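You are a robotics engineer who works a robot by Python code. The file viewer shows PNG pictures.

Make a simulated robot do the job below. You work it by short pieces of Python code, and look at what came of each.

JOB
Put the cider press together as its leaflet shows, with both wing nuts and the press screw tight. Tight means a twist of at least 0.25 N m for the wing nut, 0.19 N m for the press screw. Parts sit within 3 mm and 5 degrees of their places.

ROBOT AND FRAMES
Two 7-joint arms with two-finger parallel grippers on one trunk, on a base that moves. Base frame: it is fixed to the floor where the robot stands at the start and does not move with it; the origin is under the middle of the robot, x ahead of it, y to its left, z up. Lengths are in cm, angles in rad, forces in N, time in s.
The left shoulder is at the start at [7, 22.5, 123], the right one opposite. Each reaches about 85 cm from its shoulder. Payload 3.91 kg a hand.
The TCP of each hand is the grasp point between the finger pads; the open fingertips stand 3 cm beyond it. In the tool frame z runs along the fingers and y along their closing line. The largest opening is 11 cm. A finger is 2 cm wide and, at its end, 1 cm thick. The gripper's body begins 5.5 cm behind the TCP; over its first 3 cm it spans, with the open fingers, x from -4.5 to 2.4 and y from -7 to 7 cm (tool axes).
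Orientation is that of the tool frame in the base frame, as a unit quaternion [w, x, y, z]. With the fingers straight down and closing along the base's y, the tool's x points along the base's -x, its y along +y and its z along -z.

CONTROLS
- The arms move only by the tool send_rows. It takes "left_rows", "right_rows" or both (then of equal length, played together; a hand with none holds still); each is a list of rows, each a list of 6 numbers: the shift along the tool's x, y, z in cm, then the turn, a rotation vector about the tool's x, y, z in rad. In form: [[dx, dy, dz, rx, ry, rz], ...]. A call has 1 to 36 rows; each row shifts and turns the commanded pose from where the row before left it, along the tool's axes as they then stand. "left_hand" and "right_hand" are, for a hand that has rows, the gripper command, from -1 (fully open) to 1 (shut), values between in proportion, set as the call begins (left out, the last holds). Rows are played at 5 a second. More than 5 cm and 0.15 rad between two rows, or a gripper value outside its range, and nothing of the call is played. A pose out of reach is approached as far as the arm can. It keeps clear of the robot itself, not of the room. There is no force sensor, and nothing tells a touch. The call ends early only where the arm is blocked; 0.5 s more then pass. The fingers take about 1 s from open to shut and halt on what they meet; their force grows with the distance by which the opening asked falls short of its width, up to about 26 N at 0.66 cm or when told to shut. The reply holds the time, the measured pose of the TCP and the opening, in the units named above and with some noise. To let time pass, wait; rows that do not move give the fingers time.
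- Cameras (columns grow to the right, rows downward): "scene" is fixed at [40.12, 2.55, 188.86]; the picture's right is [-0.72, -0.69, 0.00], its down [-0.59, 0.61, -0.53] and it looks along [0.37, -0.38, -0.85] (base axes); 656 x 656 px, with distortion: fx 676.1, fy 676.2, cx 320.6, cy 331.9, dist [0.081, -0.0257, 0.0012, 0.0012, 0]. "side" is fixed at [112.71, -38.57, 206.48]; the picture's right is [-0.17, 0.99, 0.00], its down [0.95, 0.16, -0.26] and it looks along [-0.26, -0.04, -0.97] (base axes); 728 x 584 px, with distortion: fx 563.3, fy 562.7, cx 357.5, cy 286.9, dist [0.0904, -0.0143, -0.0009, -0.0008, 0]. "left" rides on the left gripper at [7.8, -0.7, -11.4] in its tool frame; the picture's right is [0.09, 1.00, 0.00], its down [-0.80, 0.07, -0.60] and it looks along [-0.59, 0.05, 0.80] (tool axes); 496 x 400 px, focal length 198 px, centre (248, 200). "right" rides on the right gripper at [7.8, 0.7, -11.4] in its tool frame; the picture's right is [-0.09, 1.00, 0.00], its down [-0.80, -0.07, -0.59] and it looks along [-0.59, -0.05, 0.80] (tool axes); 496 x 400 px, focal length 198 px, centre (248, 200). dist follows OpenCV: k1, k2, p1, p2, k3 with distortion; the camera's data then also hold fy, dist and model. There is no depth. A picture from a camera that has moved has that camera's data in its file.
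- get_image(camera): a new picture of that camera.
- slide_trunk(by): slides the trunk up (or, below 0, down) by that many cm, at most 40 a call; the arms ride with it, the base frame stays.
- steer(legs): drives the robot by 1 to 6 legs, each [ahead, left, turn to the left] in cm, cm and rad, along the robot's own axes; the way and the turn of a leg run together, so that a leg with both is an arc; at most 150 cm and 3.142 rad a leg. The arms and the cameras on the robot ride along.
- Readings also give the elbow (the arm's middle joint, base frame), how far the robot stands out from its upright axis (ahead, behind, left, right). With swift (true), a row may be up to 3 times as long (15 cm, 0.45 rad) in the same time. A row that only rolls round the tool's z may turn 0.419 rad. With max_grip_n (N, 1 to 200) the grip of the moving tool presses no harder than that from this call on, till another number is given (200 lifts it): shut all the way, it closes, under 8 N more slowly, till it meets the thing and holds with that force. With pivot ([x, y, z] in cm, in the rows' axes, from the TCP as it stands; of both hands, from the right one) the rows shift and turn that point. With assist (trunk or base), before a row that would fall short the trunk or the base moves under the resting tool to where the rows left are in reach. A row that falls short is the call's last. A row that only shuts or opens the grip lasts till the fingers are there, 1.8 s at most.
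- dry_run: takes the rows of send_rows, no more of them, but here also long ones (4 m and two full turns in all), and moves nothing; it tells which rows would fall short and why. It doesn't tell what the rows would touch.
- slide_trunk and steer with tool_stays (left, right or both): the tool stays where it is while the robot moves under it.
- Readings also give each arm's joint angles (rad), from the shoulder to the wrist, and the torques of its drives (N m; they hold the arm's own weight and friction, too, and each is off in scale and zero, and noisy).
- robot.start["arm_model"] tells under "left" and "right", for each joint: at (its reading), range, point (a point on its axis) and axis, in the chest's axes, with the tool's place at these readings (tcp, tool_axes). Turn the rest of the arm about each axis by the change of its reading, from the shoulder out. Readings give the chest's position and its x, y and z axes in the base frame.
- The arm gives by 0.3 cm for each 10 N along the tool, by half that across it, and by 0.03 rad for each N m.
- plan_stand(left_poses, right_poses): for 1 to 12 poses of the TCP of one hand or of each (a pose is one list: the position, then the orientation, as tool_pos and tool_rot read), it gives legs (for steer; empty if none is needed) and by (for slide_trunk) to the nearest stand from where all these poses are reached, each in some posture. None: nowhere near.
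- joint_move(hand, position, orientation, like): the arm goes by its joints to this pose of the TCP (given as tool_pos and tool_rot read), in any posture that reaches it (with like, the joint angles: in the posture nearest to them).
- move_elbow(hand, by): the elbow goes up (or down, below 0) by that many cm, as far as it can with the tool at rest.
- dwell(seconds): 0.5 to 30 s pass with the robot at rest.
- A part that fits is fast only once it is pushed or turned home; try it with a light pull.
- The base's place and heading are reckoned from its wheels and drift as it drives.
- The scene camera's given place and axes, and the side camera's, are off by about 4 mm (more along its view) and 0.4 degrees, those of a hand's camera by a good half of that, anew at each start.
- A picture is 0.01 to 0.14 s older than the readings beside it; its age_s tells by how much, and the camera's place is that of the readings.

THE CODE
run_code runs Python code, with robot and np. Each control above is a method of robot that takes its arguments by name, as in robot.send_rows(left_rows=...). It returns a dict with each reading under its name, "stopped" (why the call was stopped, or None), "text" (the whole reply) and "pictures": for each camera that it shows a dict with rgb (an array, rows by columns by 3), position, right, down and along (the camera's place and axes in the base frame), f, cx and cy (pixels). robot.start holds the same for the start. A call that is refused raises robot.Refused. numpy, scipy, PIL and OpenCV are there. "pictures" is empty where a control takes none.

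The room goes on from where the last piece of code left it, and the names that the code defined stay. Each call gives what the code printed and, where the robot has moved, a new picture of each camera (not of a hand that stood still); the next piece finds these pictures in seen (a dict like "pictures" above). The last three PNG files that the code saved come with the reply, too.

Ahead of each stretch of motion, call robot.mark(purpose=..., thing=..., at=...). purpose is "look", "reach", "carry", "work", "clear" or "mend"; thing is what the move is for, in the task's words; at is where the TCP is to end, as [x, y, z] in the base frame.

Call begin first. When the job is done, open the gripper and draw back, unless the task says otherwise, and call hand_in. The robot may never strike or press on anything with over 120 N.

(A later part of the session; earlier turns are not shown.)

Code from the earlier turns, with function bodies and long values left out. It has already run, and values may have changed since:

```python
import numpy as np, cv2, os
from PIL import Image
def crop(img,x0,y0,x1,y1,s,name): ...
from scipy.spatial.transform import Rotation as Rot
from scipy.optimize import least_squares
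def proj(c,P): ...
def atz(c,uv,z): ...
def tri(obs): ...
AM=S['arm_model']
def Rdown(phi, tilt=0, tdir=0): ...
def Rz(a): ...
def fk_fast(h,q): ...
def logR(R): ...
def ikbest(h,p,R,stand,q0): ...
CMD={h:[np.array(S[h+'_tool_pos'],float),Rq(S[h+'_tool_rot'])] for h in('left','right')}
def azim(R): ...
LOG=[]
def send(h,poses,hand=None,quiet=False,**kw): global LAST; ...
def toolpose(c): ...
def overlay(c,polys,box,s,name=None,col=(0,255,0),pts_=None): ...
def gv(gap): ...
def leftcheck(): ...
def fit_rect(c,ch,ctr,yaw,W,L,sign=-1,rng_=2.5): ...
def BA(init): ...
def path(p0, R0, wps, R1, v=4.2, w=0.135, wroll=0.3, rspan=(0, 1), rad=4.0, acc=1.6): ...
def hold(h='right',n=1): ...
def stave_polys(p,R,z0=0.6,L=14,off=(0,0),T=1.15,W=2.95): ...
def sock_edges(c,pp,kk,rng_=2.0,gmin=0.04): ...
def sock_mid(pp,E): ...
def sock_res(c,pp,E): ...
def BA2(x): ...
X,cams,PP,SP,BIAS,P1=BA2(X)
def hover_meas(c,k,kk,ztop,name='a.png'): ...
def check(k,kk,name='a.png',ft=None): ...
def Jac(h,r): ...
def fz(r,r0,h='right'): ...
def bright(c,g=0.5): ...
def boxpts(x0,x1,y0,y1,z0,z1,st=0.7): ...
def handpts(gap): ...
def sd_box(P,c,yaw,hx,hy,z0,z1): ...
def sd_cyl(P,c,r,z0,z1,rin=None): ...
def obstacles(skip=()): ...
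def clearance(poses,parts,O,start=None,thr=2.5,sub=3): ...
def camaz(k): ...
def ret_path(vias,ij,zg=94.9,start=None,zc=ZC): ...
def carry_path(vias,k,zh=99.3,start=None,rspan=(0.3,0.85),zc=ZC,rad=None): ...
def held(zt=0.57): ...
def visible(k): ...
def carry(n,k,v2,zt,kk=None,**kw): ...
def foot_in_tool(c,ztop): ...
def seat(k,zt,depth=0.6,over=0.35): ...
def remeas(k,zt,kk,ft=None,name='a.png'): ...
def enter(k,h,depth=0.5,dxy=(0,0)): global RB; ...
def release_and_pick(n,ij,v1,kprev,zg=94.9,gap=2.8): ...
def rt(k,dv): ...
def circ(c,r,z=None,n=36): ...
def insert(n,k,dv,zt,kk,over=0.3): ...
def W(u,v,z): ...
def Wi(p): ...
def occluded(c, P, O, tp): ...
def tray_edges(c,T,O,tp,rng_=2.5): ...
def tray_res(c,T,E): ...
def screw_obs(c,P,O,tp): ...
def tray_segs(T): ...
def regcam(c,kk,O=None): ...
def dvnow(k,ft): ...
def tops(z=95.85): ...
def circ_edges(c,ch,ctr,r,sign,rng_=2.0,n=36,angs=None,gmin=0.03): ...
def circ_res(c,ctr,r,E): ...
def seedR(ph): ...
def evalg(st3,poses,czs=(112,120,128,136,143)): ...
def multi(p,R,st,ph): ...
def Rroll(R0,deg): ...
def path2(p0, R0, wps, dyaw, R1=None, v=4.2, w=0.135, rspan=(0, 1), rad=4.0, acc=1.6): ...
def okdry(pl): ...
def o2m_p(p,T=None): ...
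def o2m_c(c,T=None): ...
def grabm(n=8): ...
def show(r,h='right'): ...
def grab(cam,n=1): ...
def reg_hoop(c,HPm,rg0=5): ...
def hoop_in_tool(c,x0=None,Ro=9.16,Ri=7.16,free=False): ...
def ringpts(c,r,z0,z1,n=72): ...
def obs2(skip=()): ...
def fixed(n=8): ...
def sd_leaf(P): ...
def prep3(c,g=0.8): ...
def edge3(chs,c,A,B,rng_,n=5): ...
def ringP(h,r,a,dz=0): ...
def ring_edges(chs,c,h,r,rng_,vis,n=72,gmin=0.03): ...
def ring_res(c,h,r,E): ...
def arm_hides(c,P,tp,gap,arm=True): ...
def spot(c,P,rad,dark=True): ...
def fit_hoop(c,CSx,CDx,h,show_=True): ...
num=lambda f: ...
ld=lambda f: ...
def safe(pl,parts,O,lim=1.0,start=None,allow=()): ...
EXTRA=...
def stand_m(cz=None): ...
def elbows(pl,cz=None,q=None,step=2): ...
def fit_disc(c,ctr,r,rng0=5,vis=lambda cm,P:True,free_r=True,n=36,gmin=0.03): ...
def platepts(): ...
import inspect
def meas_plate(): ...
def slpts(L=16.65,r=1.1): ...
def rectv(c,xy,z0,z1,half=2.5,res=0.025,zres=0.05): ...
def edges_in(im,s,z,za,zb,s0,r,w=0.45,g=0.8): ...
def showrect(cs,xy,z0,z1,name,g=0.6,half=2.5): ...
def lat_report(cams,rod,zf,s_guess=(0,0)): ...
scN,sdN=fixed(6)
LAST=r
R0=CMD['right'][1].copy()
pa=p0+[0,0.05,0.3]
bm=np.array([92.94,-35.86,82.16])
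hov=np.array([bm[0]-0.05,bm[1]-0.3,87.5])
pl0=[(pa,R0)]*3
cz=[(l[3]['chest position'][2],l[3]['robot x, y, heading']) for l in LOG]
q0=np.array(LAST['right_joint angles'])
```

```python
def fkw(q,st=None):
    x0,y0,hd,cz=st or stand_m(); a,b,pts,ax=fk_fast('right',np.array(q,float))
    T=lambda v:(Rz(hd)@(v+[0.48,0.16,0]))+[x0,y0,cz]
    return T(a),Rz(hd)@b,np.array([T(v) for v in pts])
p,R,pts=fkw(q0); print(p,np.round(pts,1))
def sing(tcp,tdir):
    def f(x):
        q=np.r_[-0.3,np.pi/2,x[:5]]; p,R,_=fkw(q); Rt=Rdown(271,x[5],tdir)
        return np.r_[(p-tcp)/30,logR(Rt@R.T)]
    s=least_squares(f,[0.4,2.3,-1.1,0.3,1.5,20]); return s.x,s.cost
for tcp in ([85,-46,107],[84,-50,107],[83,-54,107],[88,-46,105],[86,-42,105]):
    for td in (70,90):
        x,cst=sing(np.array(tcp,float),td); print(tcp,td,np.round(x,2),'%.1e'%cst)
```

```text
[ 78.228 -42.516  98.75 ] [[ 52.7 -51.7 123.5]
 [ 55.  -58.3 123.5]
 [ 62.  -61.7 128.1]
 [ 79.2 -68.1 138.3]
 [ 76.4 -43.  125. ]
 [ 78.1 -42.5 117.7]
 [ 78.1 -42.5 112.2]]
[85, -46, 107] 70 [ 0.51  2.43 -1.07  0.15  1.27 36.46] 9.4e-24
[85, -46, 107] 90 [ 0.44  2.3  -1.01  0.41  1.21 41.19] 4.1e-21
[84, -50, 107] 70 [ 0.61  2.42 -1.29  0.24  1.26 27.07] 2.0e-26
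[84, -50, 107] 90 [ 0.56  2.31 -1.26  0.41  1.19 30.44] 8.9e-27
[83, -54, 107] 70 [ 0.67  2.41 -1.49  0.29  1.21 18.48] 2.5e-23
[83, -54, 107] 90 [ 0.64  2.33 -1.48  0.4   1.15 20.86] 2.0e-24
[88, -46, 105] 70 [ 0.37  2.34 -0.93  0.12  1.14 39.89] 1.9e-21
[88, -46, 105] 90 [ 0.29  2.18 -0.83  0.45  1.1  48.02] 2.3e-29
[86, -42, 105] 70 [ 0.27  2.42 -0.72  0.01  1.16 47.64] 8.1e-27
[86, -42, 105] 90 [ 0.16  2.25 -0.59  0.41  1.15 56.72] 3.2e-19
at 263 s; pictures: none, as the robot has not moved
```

```python
Rb=Rdown(272.05,15,92.05)
EXTRA['tray']=lambda P:sd_box(P,PP,PP[2],10.55,15.05,80,82.66)
EXTRA['beam']=lambda P:sd_box(P,bm,PP[2],1.8,14.5,80,82.16)
gy=bm[1]-0.9
ab=np.array([bm[0]+0.03+0.1,gy-0.25,98.5])
pl1=path2(pa,R0,[(78.9,-38.4,100.3),(86,-37.6,100.3),ab],2.05,R1=Rb,v=3.4,rad=[2.5,4],rspan=(0.05,0.7))
O=obs2(['sl1','sl2'])
print(clearance(pl0+pl1,handpts(6.2),O,None,3,3)); okdry(pl0+pl1); elbows(pl1,123.4,step=1)
print(clearance([(ab-[0,0,15.2],Rb)],handpts(6.2),O,(ab,Rb),3,20))
for z in (106,108,110,112):
    q,m,el=ikbest('right',ab-[0,0,15.2],Rb,stand_m(z),q0); print(z,round(m,2),np.round(q,2),np.round(el))
```

```text
{('body', 'rodL'): (0.9, 0), ('fing', 'slL'): (1.71, 4), ('fing', 'rodL'): (2.09, 5), ('fing', 'hoop'): (2.47, 0), ('fing', 'basket'): (2.89, 0)}
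11 every row is in reach
margin,elbow [(0.14, 81, -69, 135), (0.11, 81, -68, 135), (0.13, 81, -69, 135), (0.17, 80, -70, 136), (0.18, 80, -70, 135), (0.15, 80, -69, 135), (0.12, 81, -68, 135), (0.11, 81, -68, 135), (0.11, 81, -68, 135)]
{('fing', 'table'): (0.19, 0), ('fing', 'beam'): (1.21, 0), ('fing', 'tray'): (1.53, 0), ('fing', 'leaf'): (1.71, 0), ('body', 'leaf'): (2.63, 0)}
106 0.13 [-1.02  2.44  0.92  1.84 -0.93  0.37  1.45] [ 81. -69. 118.]
108 0.11 [-1.04  2.45  0.87  1.84 -0.87  0.35  1.46] [ 81. -68. 119.]
110 0.09 [-1.06  2.48  0.83  1.83 -0.81  0.32  1.46] [ 81. -68. 121.]
112 0.07 [-1.09  2.5   0.79  1.82 -0.75  0.3   1.47] [ 82. -67. 123.]
at 263 s; pictures: scene, side
```

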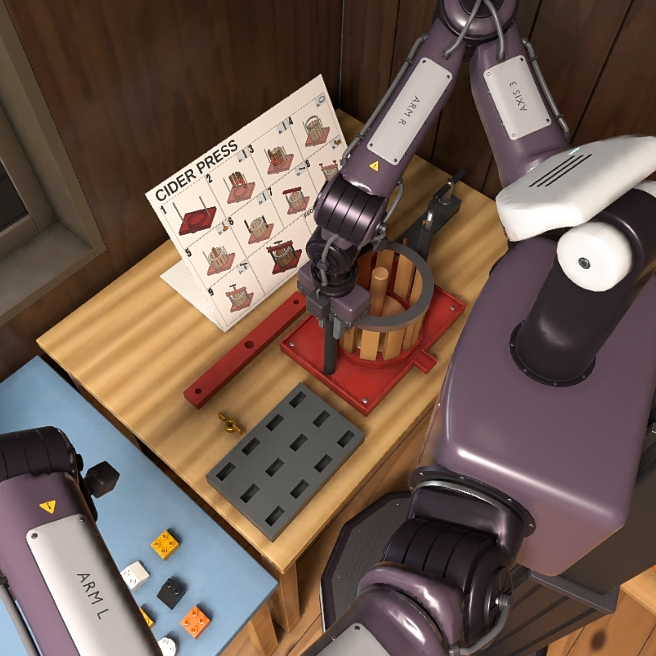

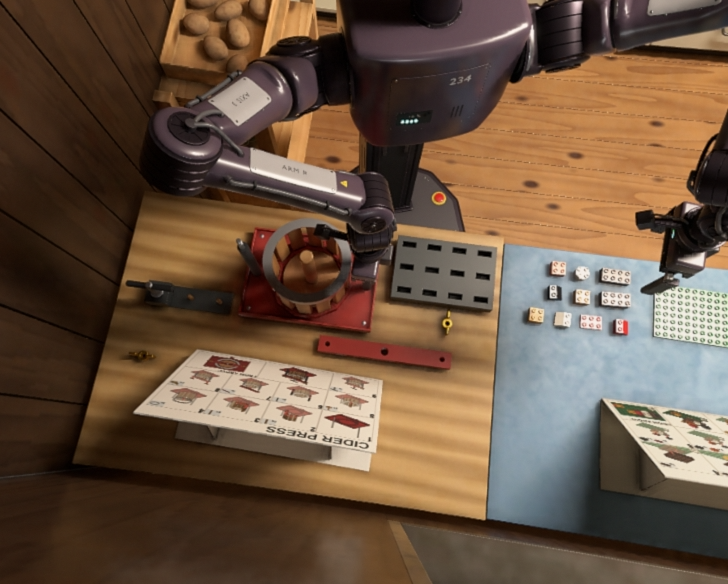

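```python
safe(pl0+pl1,handpts(6.0),O,lim=0.85)
robot.mark(purpose='clear',thing='second sleeve',at=[78.9,-38.4,100.3])
r=send('right',pl0,hand=gv(6.0)); assert r['right_finger_gap']>4.5
robot.mark(purpose='reach',thing='beam',at=[93.0,-36.8,83.3])
r=send('right',pl1); assert not r['stopped']
cB0,_=grab('right',6)
p,R=toolpose(cB0); print(p)
assert np.linalg.norm(p-ab)<0.7
r=robot.slide_trunk(by=-11.8); LAST=r; CMD['right'][0][2]-=11.8; show(r,'right'); print(r['stopped'])
sc,sd=fixed(6); c,r=grab('right',6); p,R=toolpose(c); print(p)
def beam_poly(b,yaw,z,hw=1.8,hl=14.5):
    return np.array([np.r_[b[:2]+Rz(yaw)[:2,:2]@[sx*hw,sy*hl],z] for sx,sy in ((1,1),(1,-1),(-1,-1),(-1,1))])
def beam_holes(b,yaw,z): return [np.r_[b[:2]+Rz(yaw)[:2,:2]@[0,s*12.75],z] for s in (-1,0,1)]
pls=[beam_poly(bm,PP[2],82.16)]+[circ(h,0.6,82.16,20) for h in beam_holes(bm,PP[2],82.16)]
overlay(bright(cB0,0.7),[circ(h,0.6,82.16,20) for h in beam_holes(bm,PP[2],82.16)],(190,0,310,200),5,'a.png')
overlay(bright(c,0.7),[circ(h,0.6,82.16,20) for h in beam_holes(bm,PP[2],82.16)],(170,0,330,230),4,'b.png')
```

```text
clearance {('body', 'rodL'): (0.9, 0), ('fing', 'slL'): (1.61, 4), ('fing', 'rodL'): (2.04, 5), ('fing', 'hoop'): (2.44, 0), ('fing', 'basket'): (2.86, 0)}
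11 every row is in reach
t 263.9 pos [ 78.71 -42.39  98.56] az 270.20 err [-0.18  0.29  0.11] rot err [-0.003  0.     0.004] gap 5.96 stop None
   q [-0.876, 2.482, 0.894, 2.349, -1.056, 0.236, 1.897] tq [13.1, 1.26, 4.87, -2.52, -0.05, 0.34, -0.04] el [79.99, -67.95, 138.28] chest [42.02, -39.27, 123.42]
t 265.8 pos [ 92.84 -36.87  98.7 ] az 272.06 err [-0.23  0.14  0.2 ] rot err [-0.002  0.004  0.001] gap 5.96 stop None
   q [-0.998, 2.466, 0.84, 1.871, -0.838, 0.351, 1.492] tq [17.11, 1.67, 6.8, -3.17, 0.51, 0.23, 0.01] el [81.53, -67.71, 135.21] chest [42.14, -39.26, 123.26]
[ 92.86  -37.021  98.764]
t 267.7 pos [ 92.92 -36.91  86.84] az 271.90 err [-0.15  0.1   0.14] rot err [-0.004  0.003 -0.002] gap 5.96 stop None
   q [-1.007, 2.463, 0.85, 1.869, -0.848, 0.344, 1.491] tq [16.43, 1.7, 6.99, -3.53, 0.53, 0.26, -0.14] el [81.74, -68.12, 123.59] chest [41.99, -39.35, 111.49]
None
[ 92.826 -36.848  87.125]
at 268 s; pictures: scene, right, left, side, a.png, b.png
```

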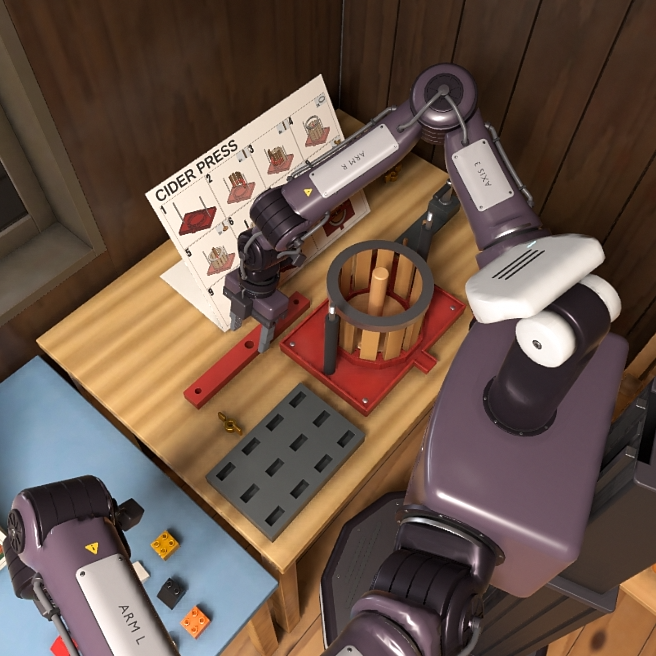

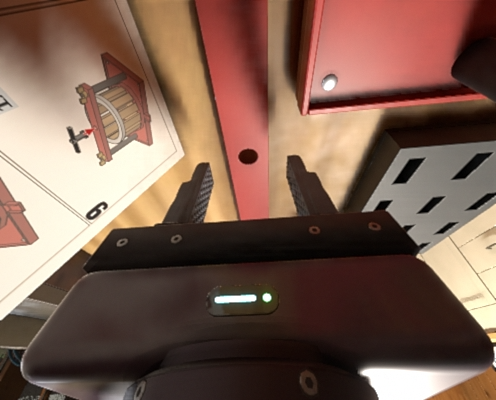

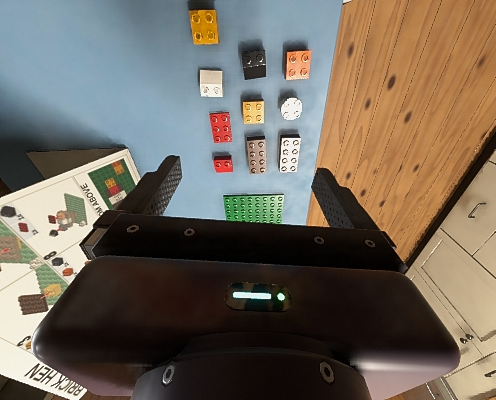

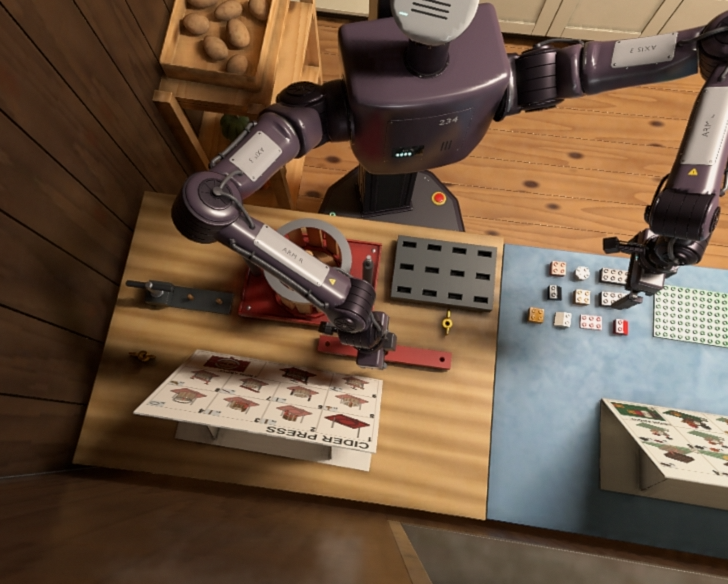

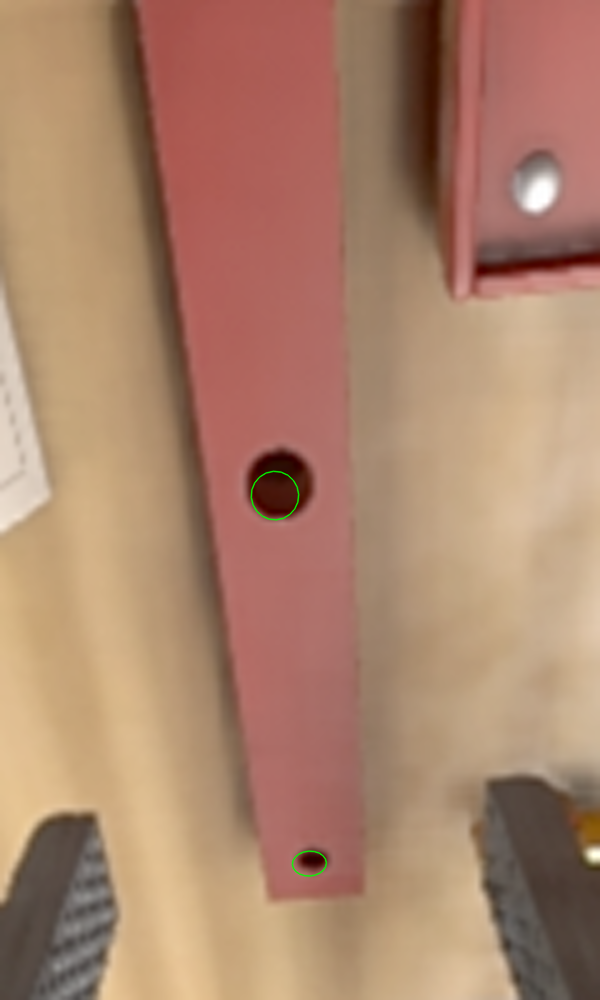

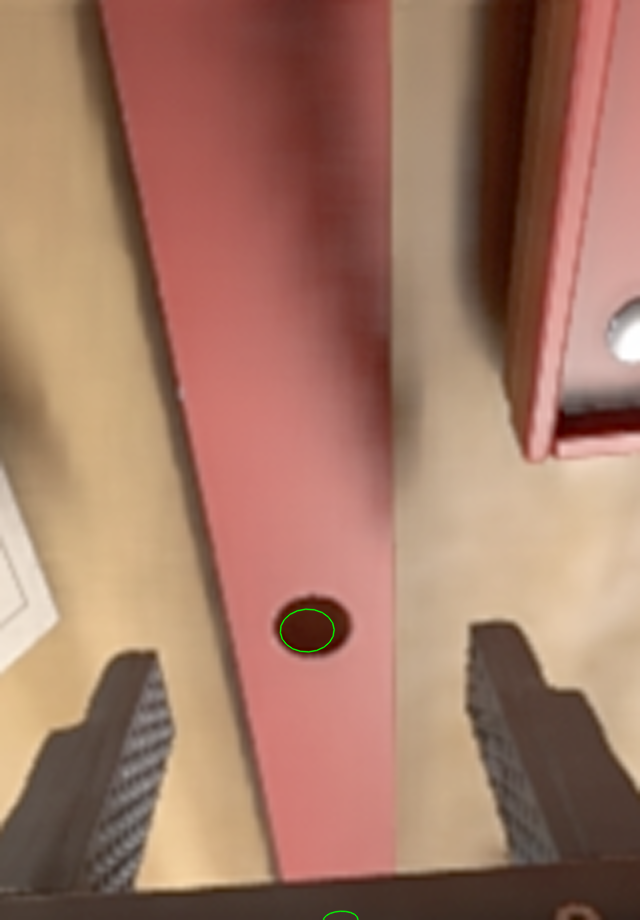

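```python
def beam_edges(c,b,yaw,z,ys,hw=1.8,rng_=3,sides=(1,-1),vis=None):
    chs=prep3(c); E=[]
    for sx in sides:
        for y in ys:
            A=np.r_[b[:2]+Rz(yaw)[:2,:2]@[sx*hw,y-0.35],z]; B=np.r_[b[:2]+Rz(yaw)[:2,:2]@[sx*hw,y+0.35],z]
            if vis is not None and not vis(c,(A+B)/2): continue
            e=edge3(chs,c,A,B,rng_)
            if e and e[2]>0.03:
                P=atz(c,e[0],z); P=np.ravel(P); l=Rz(-yaw)[:2,:2]@(P[:2]-b[:2]); E.append((sx,l[1],l[0]))
    return np.array(E)
def beam_fit(E):
    s=least_squares(lambda x:E[:,2]-(x[0]-x[1]*E[:,1]+E[:,0]*x[2]),[0,0,1.8],loss='soft_l1',f_scale=0.03); return s.x,np.median(np.abs(s.fun))
for cm in (cB0,c):
    p,R=toolpose(cm)
    E=beam_edges(cm,bm,PP[2],82.16,np.arange(-8,6,0.7),rng_=4); x,m=beam_fit(E); print('dx,dyaw,hw',x,m,len(E),'tool az',azim(R))
    o=fit_disc(cm,bm+[-0.1,-0.2,0],0.85,rng0=3); print('centre',o,'rel',o[0]-p)
print('left',fit_disc(cB0,np.array(P1['beamholeL'])+[-0.1,-0.2,0],0.58,rng0=1.5,n=20))
hs=beam_holes(bm,PP[2],82.16)
for nm,cm in (('scene',sc),('side',sd)):
    for h in hs: 
        try: print(nm,fit_disc(cm,h,0.58 if h is not hs[1] else 0.85,rng0=1.5,n=20))
        except Exception as ex: print(ex)
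```

```text
dx,dyaw,hw [-0.154  0.003  1.818] 0.00888678127982001 40 tool az 272.12735359777895
centre (array([ 92.798, -36.116,  82.16 ]), np.float64(0.829683348170648), 36, np.float64(0.06414462809824725)) rel [ -0.062   0.905 -16.604]
dx,dyaw,hw [-0.14   0.001  1.817] 0.010622212634881278 40 tool az 271.9837623367727
centre (array([ 92.807, -35.949,  82.16 ]), np.float64(0.8508355223175541), 36, np.float64(0.030613994605379086)) rel [-0.019  0.899 -4.965]
left (array([ 92.36, -23.29,  82.16]), np.float64(0.47101662188853377), 20, np.float64(0.04390120126352162))
scene (array([ 93.388, -48.641,  82.16 ]), np.float64(0.5371991452501911), 20, np.float64(0.0588028136968944))
scene (array([ 92.915, -35.826,  82.16 ]), np.float64(0.843517173588723), 20, np.float64(0.036315031879730605))
scene (array([ 92.471, -23.047,  82.16 ]), np.float64(0.5724100623044911), 20, np.float64(0.035768000106325346))
side (array([ 93.389, -48.65 ,  82.16 ]), np.float64(0.525266029564814), 20, np.float64(0.05801259542735313))
side (array([ 93.025, -36.058,  82.16 ]), np.float64(0.9467413141958657), 15, np.float64(0.13911084696292647))
side (array([ 92.489, -23.063,  82.16 ]), np.float64(0.48746470538420583), 20, np.float64(0.06543478056128332))
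at 268 s; pictures: none, as the robot has not moved
```

```python
p0=CMD['right'][0].copy(); Rb=CMD['right'][1].copy()
pl=[(p0+[0,0,-0.8],Rb),(p0+[0,0,-2.0],Rb),(p0+[0,0,-3.0],Rb),(p0+[0,0,-3.5],Rb)]
assert okdry(pl); r0=LAST
r=send('right',pl); RB=r; print('fz',fz(r,r0))
c,_=grab('right',3); p,R=toolpose(c)
E=beam_edges(c,bm+[-0.14,0,0],PP[2],82.16,np.arange(-9,-2,0.5),rng_=4); x,m=beam_fit(E); o=fit_disc(c,bm+[-0.14,-0.1,0],0.85,rng0=4); print(p,x,m,o,'rel',o[0]-p)
if abs(o[0][0]-p[0])<0.25 and fz(r,r0)<6:
    r=send('right',hold(),hand=1.0); print('fz',fz(r,RB))
    c,_=grab('right',3); p,R=toolpose(c)
    E=beam_edges(c,bm+[-0.14,0,0],PP[2],82.16,np.arange(-9,-2,0.5),rng_=4); x,m=beam_fit(E); o=fit_disc(c,bm+[-0.14,-0.1,0],0.85,rng0=4); print(p,x,m,o,'rel',o[0]-p)
    cBG=c; sc,sd=fixed(4)
    for nm,cm in (('scene',sc),('side',sd)):
        for h in (hs[0],hs[2]): print(nm,fit_disc(cm,h,0.55,rng0=1.5,n=20))
```

```text
4 every row is in reach
t 268.9 pos [ 93.01 -36.88  83.41] az 271.90 err [-0.06  0.13  0.21] rot err [-0.004  0.003 -0.002] gap 5.96 stop None
   q [-1.082, 2.484, 0.82, 1.841, -0.789, 0.29, 1.475] tq [16.83, 1.09, 6.9, -2.9, 0.48, 0.25, -0.05] el [82.45, -67.03, 121.87] chest [42.03, -39.33, 111.49]
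fz 0.0
[ 93.045 -36.904  83.331] [ 0.064 -0.001  1.769] 0.005114916107774592 (array([ 92.857, -36.204,  82.16 ]), np.float64(0.8353906497880479), 36, np.float64(0.06654319852406565)) rel [-0.188  0.7   -1.171]
t 270.1 pos [ 93.02 -36.76  83.39] az 272.06 err [-0.05  0.25  0.19] rot err [-0.002  0.004  0.001] gap 3.59 stop None
   q [-1.082, 2.48, 0.82, 1.843, -0.787, 0.29, 1.473] tq [16.76, 0.23, 6.12, -3.85, 0.09, -0.14, -0.06] el [82.7, -67.13, 121.99] chest [41.97, -39.32, 111.49]
fz 1.5
[ 92.922 -36.801  83.448] [ 0.111 -0.003  1.773] 0.005006698119315978 (array([ 92.878, -36.04 ,  82.16 ]), np.float64(0.8424743807817648), 36, np.float64(0.08825811830774791)) rel [-0.044  0.762 -1.288]
scene (array([ 93.49 , -48.628,  82.16 ]), np.float64(0.5387759485292309), 20, np.float64(0.05387445177357486))
scene (array([ 92.554, -23.06 ,  82.16 ]), np.float64(0.556654210456343), 20, np.float64(0.034085486520055205))
side (array([ 93.53 , -48.644,  82.16 ]), np.float64(0.5193255428207947), 19, np.float64(0.04917075496456019))
side (array([ 92.548, -23.07 ,  82.16 ]), np.float64(0.48754651634229923), 20, np.float64(0.0342009384667018))
at 270 s; pictures: scene, right, side
```

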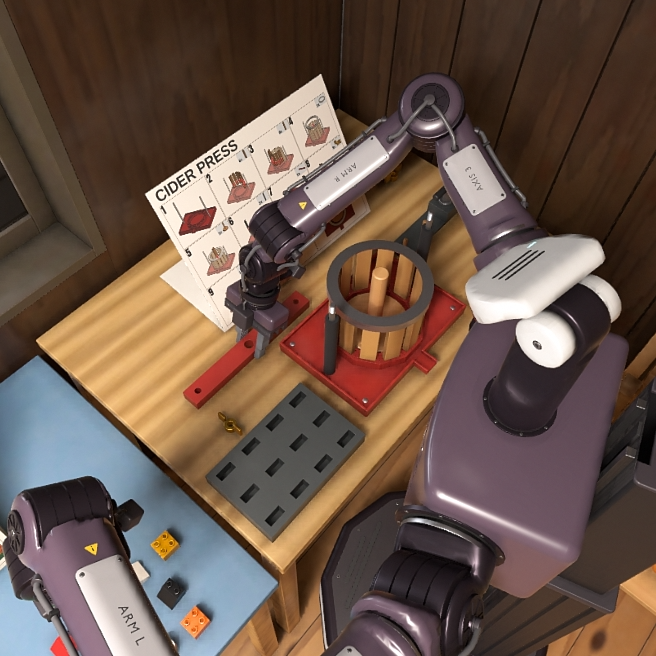

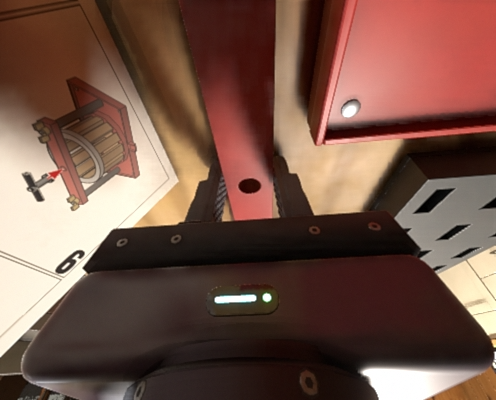

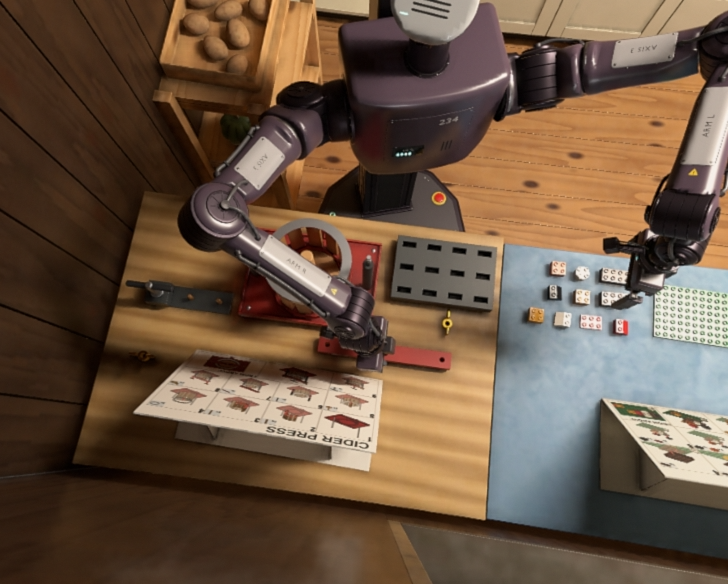

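```python
Rb=CMD['right'][1].copy(); pg=CMD['right'][0].copy()
BIT=Rb.T@(np.array([93.03,-35.85,81.05])-pg); BR=Rb.T@Rz(np.radians(2.12))
parts=dict(handpts(3.6)); parts['beam']=BIT+boxpts(-1.8,1.8,-14.5,14.5,-1.1,1.1)@BR.T
del EXTRA['beam']
O=obs2(['sl1','sl2','table'])
cl=clearance([(pg+[0,0,25],Rb)],parts,O,None,3,25); print(cl); assert all(v[0]>1.0 for v in cl.values())
robot.mark(purpose='carry',thing='beam',at=[79.2,-56.2,102.4])
r=robot.slide_trunk(by=25); LAST=r; CMD['right'][0][2]+=25; show(r,'right'); print(r['stopped'],'fz',fz(r,RB))
c,_=grab('right',3); crop(np.hstack([cBG['rgb'][:230,160:330],c['rgb'][:230,160:330]]),0,0,340,230,3,'a.png')
RL=np.array([78.69,-42.27]); RR=np.array([79.56,-67.80]); mid=(RL+RR)/2
Re=Rroll(Rb,2.0-2.12)
e=np.r_[mid,103.75+1.1]-Re@BIT+[0.05,-0.1,0]
pl=path2(*CMD['right'],[(e[0]+0.6,e[1]+0.8,108.2),e],-0.12,v=3.6,rad=[2.5])
print(e); print(clearance(pl,parts,O,None,3,3)); okdry(pl+[(e-[0,0,2.5],Re),(e-[0,0,5],Re)]); elbows(pl,136.5,step=1)
```

```text
{('fing', 'tray'): (1.82, 0), ('beam', 'tray'): (2.26, 0)}
t 273.7 pos [ 93.14 -36.85 108.24] az 272.04 err [0.07 0.16 0.04] rot err [-0.005  0.007  0.002] gap 3.59 stop None
   q [-1.086, 2.478, 0.826, 1.845, -0.794, 0.286, 1.473] tq [20.29, 0.83, 9.08, -3.18, 0.77, 0.43, 0.03] el [82.62, -67.39, 147.01] chest [42.11, -39.24, 136.69]
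None fz -6.9
[ 79.213 -56.295 107.   ]
{('beam', 'rodL'): (0.9, 8), ('beam', 'rodR'): (0.9, 8)}
11 every row is in reach
margin,elbow [(0.09, 81, -68, 147), (0.15, 80, -70, 148), (0.23, 79, -72, 148), (0.32, 77, -75, 149), (0.29, 75, -79, 145), (0.22, 72, -83, 141), (0.16, 68, -86, 137), (0.13, 65, -87, 134), (0.13, 64, -87, 133), (0.13, 64, -87, 133)]
at 274 s; pictures: scene, right, left, side, a.png
```

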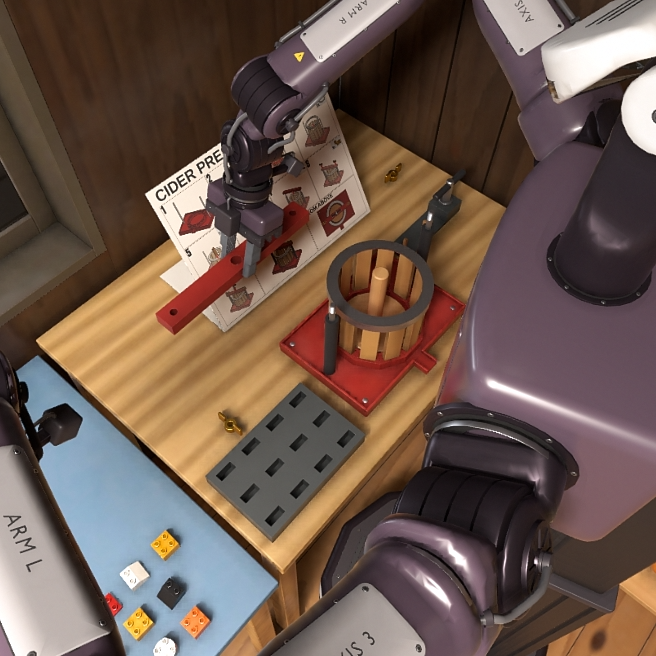

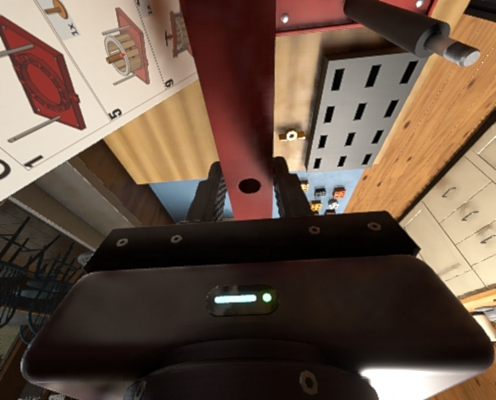

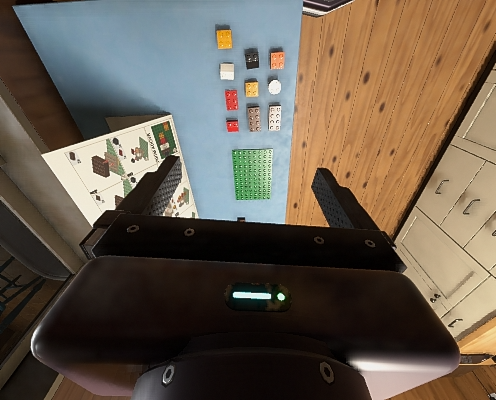

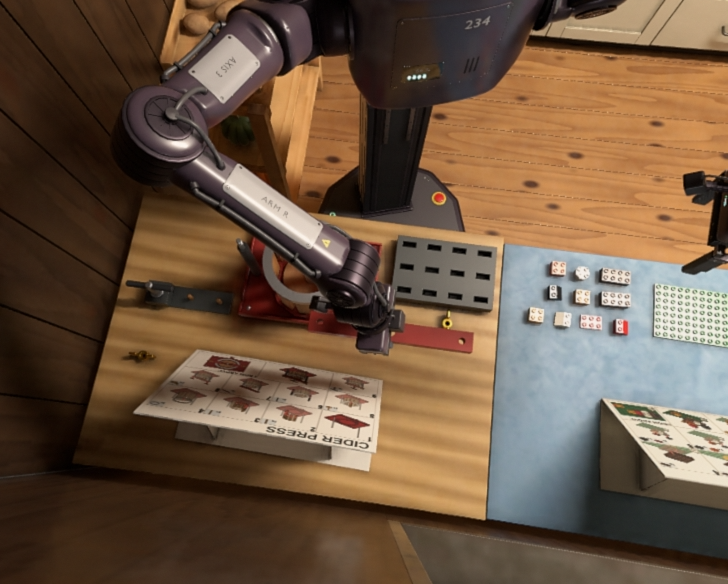

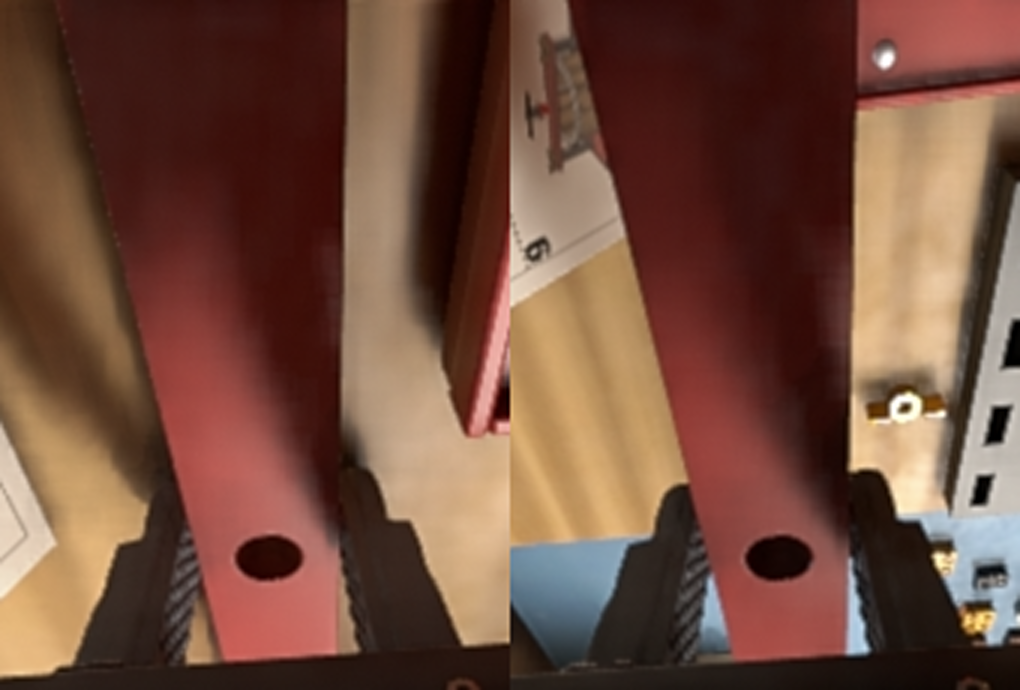

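```python
scR,sdR=fixed(10)
b0=np.array([93.08,-35.85,107.1]); hs=beam_holes(b0,np.radians(2.12),107.1)
for i,h in enumerate(hs):
    us=[]
    for nm,cm in (('scene',scR),('side',sdR)):
        try:
            o=fit_disc(cm,h,0.55 if i!=1 else 0.85,rng0=2,n=20); print(i,nm,o); us.append((cm,proj(cm,o[0])[0]))
        except Exception as ex: print(i,nm,ex)
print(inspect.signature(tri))
ims=[]
for cm in (scR,sdR):
    row=[]
    for rd in (RL,RR):
        P=np.r_[rd,102.9]; u=proj(cm,P)[0]
        row.append(overlay(bright(cm,0.7),[circ(P,0.5,102.9,20),circ(P,1.1,99.1,20)],(u[0]-16,u[1]-10,u[0]+16,u[1]+24),14))
    ims.append(np.hstack([x[:470,:440] for x in row]))
Image.fromarray(np.vstack(ims)).save('a.png')
```

```text
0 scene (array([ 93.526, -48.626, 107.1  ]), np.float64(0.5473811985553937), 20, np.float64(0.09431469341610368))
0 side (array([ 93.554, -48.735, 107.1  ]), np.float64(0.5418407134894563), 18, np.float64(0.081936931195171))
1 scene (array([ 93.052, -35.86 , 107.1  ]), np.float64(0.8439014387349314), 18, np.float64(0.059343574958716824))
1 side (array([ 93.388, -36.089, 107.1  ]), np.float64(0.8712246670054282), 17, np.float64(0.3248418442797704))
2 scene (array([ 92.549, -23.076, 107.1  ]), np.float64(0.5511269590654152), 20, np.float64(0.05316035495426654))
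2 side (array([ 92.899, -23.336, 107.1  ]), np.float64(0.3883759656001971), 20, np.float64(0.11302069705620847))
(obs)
at 274 s; pictures: a.png
```

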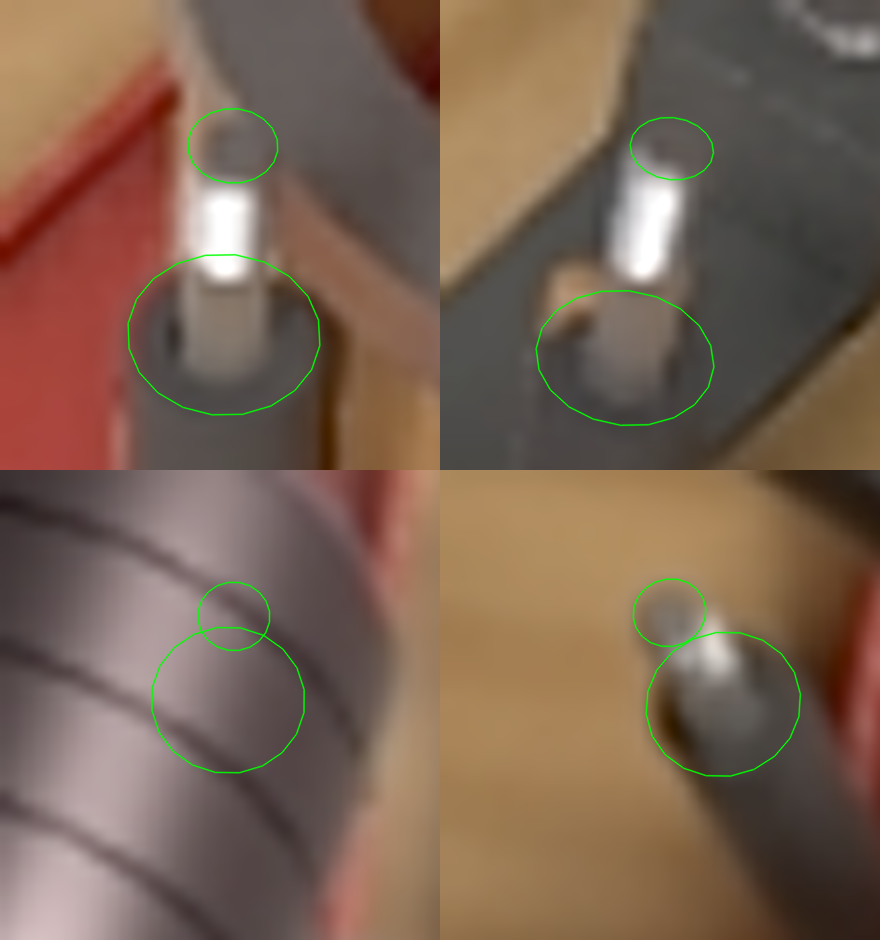

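```python
safe(pl,parts,O,lim=0.85)
r=send('right',pl); RH=r
sc,sd=fixed(10); c,r=grab('right',6); p,R=toolpose(c); print(p)
zt=103.75+2.2+0.15
hsr=[np.r_[RR,zt],np.r_[mid,zt],np.r_[RL,zt]]
ims=[]
for cm in (sc,sd):
    row=[]
    for h in (hsr[2],hsr[0]):
        u=proj(cm,h)[0]
        row.append(overlay(bright(cm,0.7),[circ(h,0.57,zt,20),beam_poly(np.r_[mid,zt],np.radians(1.95),zt)],(u[0]-22,u[1]-18,u[0]+22,u[1]+28),10))
    ims.append(np.hstack([x[:450,:430] for x in row]))
Image.fromarray(np.vstack(ims)).save('a.png')
```

```text
clearance {('beam', 'rodL'): (0.9, 8), ('beam', 'rodR'): (0.9, 8)}
9 every row is in reach
t 276.6 pos [ 79.21 -56.18 107.28] az 271.89 err [-0.01  0.12  0.28] rot err [-0.002  0.004  0.001] gap 3.59 stop None
   q [-0.578, 1.363, 0.494, 2.402, -1.417, -0.047, 1.004] tq [7.61, 8.05, 6.96, 1.6, 0.75, 0.58, -0.09] el [64.25, -86.79, 131.6] chest [41.98, -39.45, 136.87]
[ 79.155 -56.083 107.326]
at 277 s; pictures: scene, right, side, a.png
```

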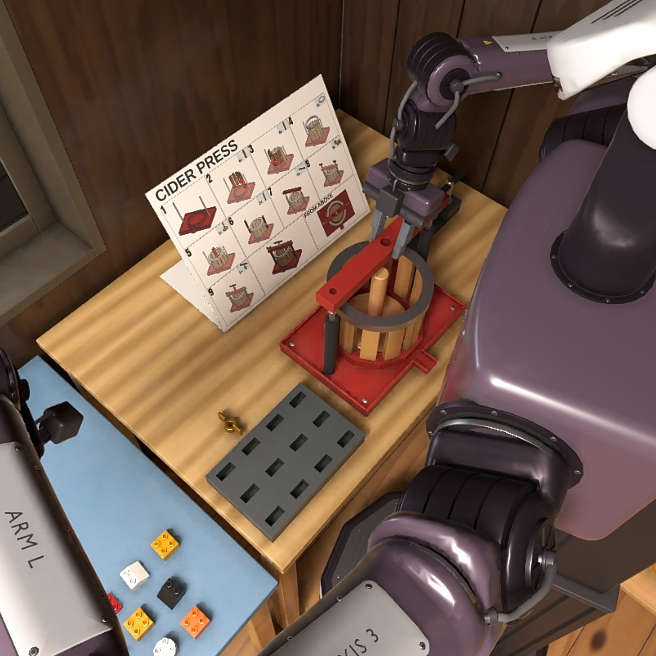

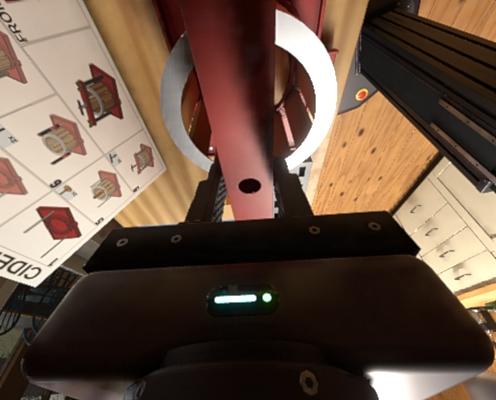

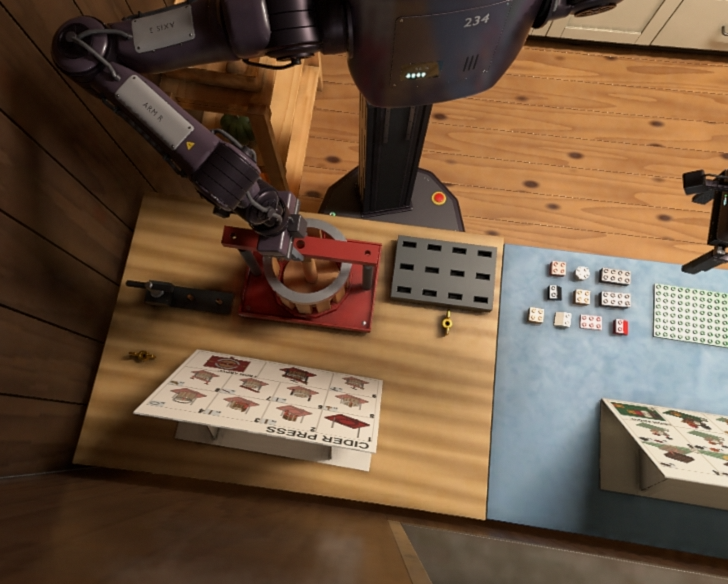

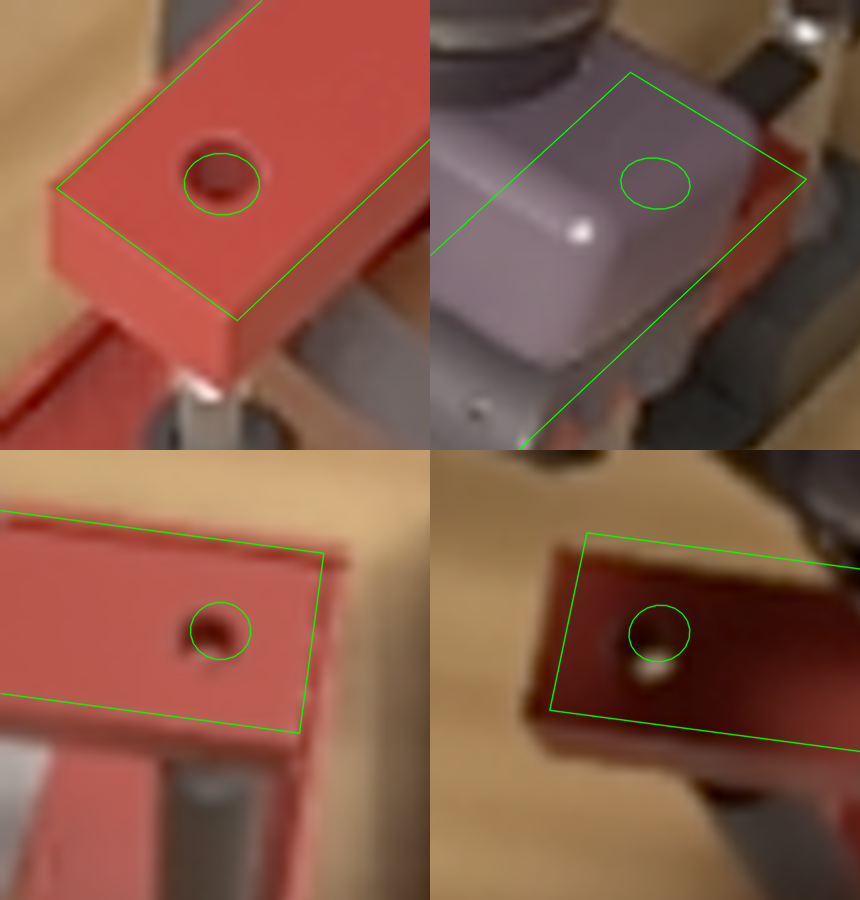

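```python
def bpose(x): return Rz(x[3])@Rot.from_rotvec([x[4],0,0]).as_matrix()
def bW(x,L): return np.array(x[:3])+np.atleast_2d(L)@bpose(x).T   # x[:3] = centre of top face
def bsegs(nm,HL,ys=None):
    S=[]
    if nm=='scene':
        for y in np.arange(3.5,14.2,1.0): S+= [('far',(1.8,y-.4,0),(1.8,y+.4,0)),('nearT',(-1.8,y-.4,0),(-1.8,y+.4,0)),('nearB',(-1.8,y-.4,-2.2),(-1.8,y+.4,-2.2))]
        for x in (-1,0,1): S+=[('endLT',(x-.4,HL,0),(x+.4,HL,0)),('endLB',(x-.4,HL,-2.2),(x+.4,HL,-2.2))]
        hl=((12.78,0.57,'holeL'),(0,0.85,'holeM'))
    else:
        for y in list(np.arange(-14,-10.5,0.8))+list(np.arange(2.5,9,1.0)): S+=[('far'+('R' if y<0 else 'L'),(-1.8,y-.35,0),(-1.8,y+.35,0))]
        for y in list(np.arange(-13.5,-8,1.0))+list(np.arange(2.5,14,1.0)): S+=[('nearT'+('R' if y<0 else 'L'),(1.8,y-.4,0),(1.8,y+.4,0)),('nearB'+('R' if y<0 else 'L'),(1.8,y-.4,-2.2),(1.8,y+.4,-2.2))]
        for x in (-1.1,-0.4,0.4,1.1): S+=[('endR',(x-.3,-HL,0),(x+.3,-HL,0))]
        hl=((12.78,0.57,'holeL'),)
    for y0,r,n_ in hl:
        for a in np.linspace(0,2*np.pi,16,endpoint=False): S.append((n_,(r*np.cos(a-.15),y0+r*np.sin(a-.15),0),(r*np.cos(a+.15),y0+r*np.sin(a+.15),0)))
    return S
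def fitbeam(cams,x,HL,freeHL=False,skip=(),verbose=True):
    x=np.array(x,float); chs={nm:prep3(cm) for nm,cm in cams}
    for rg in (1.8,1.0,0.8):
        E=[]
        for nm,cm in cams:
            for tag,A,B in bsegs(nm,HL):
                if (nm,tag) in skip: continue
                e=edge3(chs[nm],cm,bW(x,A)[0],bW(x,B)[0],rg)
                if e and e[2]>0.02: E.append((nm,cm,tag,(np.array(A)+B)/2,e[0],e[1]))
        def res(y):
            o=[]
            for nm,cm,tag,M,u,n in E:
                M=M.copy()
                if tag.startswith('end'): M[1]=np.sign(M[1])*y[5]
                o.append((proj(cm,bW(y,M))[0]-u)@n)
            return np.r_[o,(y[5]-HL)/(10 if freeHL else 0.001),y[4]/0.02*0.2]
        s=least_squares(res,np.r_[x[:5],HL],loss='soft_l1',f_scale=0.15,x_scale=[1,1,1,.1,.1,1]); x=s.x[:5]; HL=s.x[5]
    if verbose:
        d={}
        for (nm,cm,tag,M,u,n),f in zip(E,s.fun): d.setdefault((nm,tag),[]).append(f)
        print({k:(len(v),round(float(np.median(v)),2),round(float(np.std(v)),2)) for k,v in d.items()})
    return x,HL
xt,HL=fitbeam((('scene',scN),('side',sdN)),[92.94,-35.86,82.16,PP[2],0],14.7,True); print('table',xt,HL,np.degrees(xt[3]))
xb,_=fitbeam((('scene',sc),('side',sd)),[mid[0]+0.15,mid[1]-0.15,zt,np.radians(2.2),0],HL); print(xb,np.degrees(xb[3]))
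print('holeL-rod',bW(xb,(0,12.77,-2.2))[0]-np.r_[RL,102.9],'holeR-rod',bW(xb,(0,-12.77,-2.2))[0]-np.r_[RR,102.9])
def showbeam(xb,name='a.png'):
    ims=[]
    for cm in (sc,sd):
        row=[]
        top=bW(xb,[(1.8,HL,0),(1.8,-HL,0),(-1.8,-HL,0),(-1.8,HL,0)]); 
        for y0 in (12.77,-12.77):
            h=bW(xb,(0,y0,0))[0]; u=proj(cm,h)[0]
            row.append(overlay(bright(cm,0.6),[circ(h,0.57,h[2],20),top],(u[0]-22,u[1]-18,u[0]+22,u[1]+28),10))
        ims.append(np.hstack([x[:450,:430] for x in row]))
    Image.fromarray(np.vstack(ims)).save(name)
showbeam(xb)
print('hand hoop',fit_disc(c,np.r_[PP[:2],96.1],9.16,rng0=4,free_r=False), 'hole',fit_disc(c,np.r_[mid,p[2]-1.25],0.85,rng0=4))
```

```text
{('scene', 'far'): (11, 0.15, 0.02), ('scene', 'nearT'): (11, 0.05, 0.05), ('scene', 'nearB'): (11, -0.25, 0.02), ('scene', 'endLT'): (1, 0.47, 0.0), ('scene', 'endLB'): (3, -0.1, 0.02), ('scene', 'holeL'): (16, -0.04, 0.08), ('scene', 'holeM'): (16, -0.02, 0.09), ('side', 'farR'): (5, 0.1, 0.07), ('side', 'farL'): (7, 0.05, 0.08), ('side', 'nearTR'): (5, -0.39, 0.14), ('side', 'nearBR'): (2, 0.55, 0.2), ('side', 'nearTL'): (12, 0.0, 0.1), ('side', 'endR'): (4, -0.05, 0.1), ('side', 'holeL'): (16, 0.36, 0.11)}
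table [ 92.955 -35.847  82.093   0.035  -0.001] 14.769719909919603 2.021993998512684
{('scene', 'far'): (11, -0.05, 0.17), ('scene', 'nearT'): (11, 0.05, 0.05), ('scene', 'nearB'): (10, -0.0, 0.08), ('scene', 'endLT'): (3, -0.56, 0.02), ('scene', 'endLB'): (3, -0.4, 0.22), ('scene', 'holeL'): (16, -0.06, 0.14), ('scene', 'holeM'): (16, -0.0, 0.16), ('side', 'farR'): (5, -0.4, 0.09), ('side', 'farL'): (7, 0.05, 0.21), ('side', 'nearTR'): (6, 0.15, 0.06), ('side', 'nearBR'): (5, -0.0, 0.21), ('side', 'nearTL'): (12, -0.08, 0.11), ('side', 'nearBL'): (11, 0.2, 0.16), ('side', 'endR'): (4, -0.05, 0.06), ('side', 'holeL'): (15, 0.25, 0.24)}
[ 79.368 -55.26  106.008   0.036  -0.   ] 2.0903969631368926
holeL-rod [ 0.212 -0.229  0.905] holeR-rod [ 0.274 -0.222  0.91 ]
hand hoop (array([ 78.85 , -54.899,  96.1  ]), np.float64(9.160011469552762), 25, np.float64(0.07381973442101339)) hole (array([ 79.111, -55.364, 106.076]), np.float64(0.8314731450077005), 35, np.float64(0.051517050343777945))
at 277 s; pictures: a.png
```

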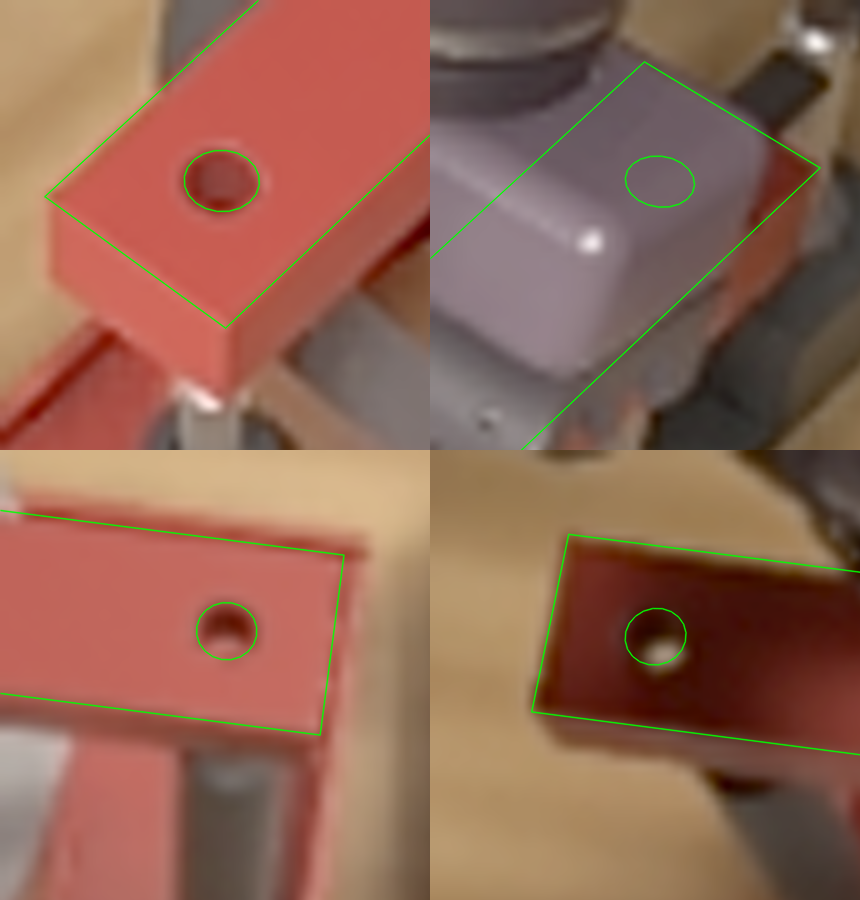

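```python
def meas_beam(x0):
    global sc,sd,c
    sc,sd=fixed(10); c,r=grab('right',5); p,R=toolpose(c)
    xb,_=fitbeam((('scene',sc),('side',sd)),x0,HL,verbose=False); print(xb,np.degrees(xb[3]))
    print('holeL-rod',bW(xb,(0,12.77,-2.2))[0]-np.r_[RL,102.9],'holeR-rod',bW(xb,(0,-12.77,-2.2))[0]-np.r_[RR,102.9])
    a=fit_disc(c,np.r_[PP[:2],96.1],9.16,rng0=4,free_r=False); b=fit_disc(c,np.r_[mid,p[2]-1.35],0.85,rng0=4); print('hand: hole-hoop',b[0]-a[0],b[1])
    showbeam(xb); return xb
p0=CMD['right'][0].copy(); Re=Rroll(CMD['right'][1],-0.05); cor=np.array([-0.19,0.18,0])
r=send('right',[(p0+cor*0.8+[0,0,-0.2],Re),(p0+cor+[0,0,-0.42],Re),(p0+cor+[0,0,-0.55],Re)]); RH=r
xb=meas_beam(xb+[-0.2,0.2,-0.55,0,0])
```

```text
t 277.5 pos [ 79.08 -55.94 106.57] az 271.89 err [0.06 0.18 0.12] rot err [-0.002  0.004  0.001] gap 3.59 stop None
   q [-0.654, 1.389, 0.529, 2.405, -1.367, -0.058, 1.005] tq [6.75, 6.51, 7.03, 1.38, 0.67, 0.56, -0.1] el [64.73, -86.73, 131.99] chest [42.05, -39.47, 136.61]
[ 79.149 -55.033 105.428   0.036   0.002] 2.0826483881751967
holeL-rod [-0.006  0.003  0.349] holeR-rod [0.053 0.01  0.306]
hand: hole-hoop [ 0.071 -0.157  9.199] 0.8386552564138966
at 278 s; pictures: scene, right, side, a.png
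```

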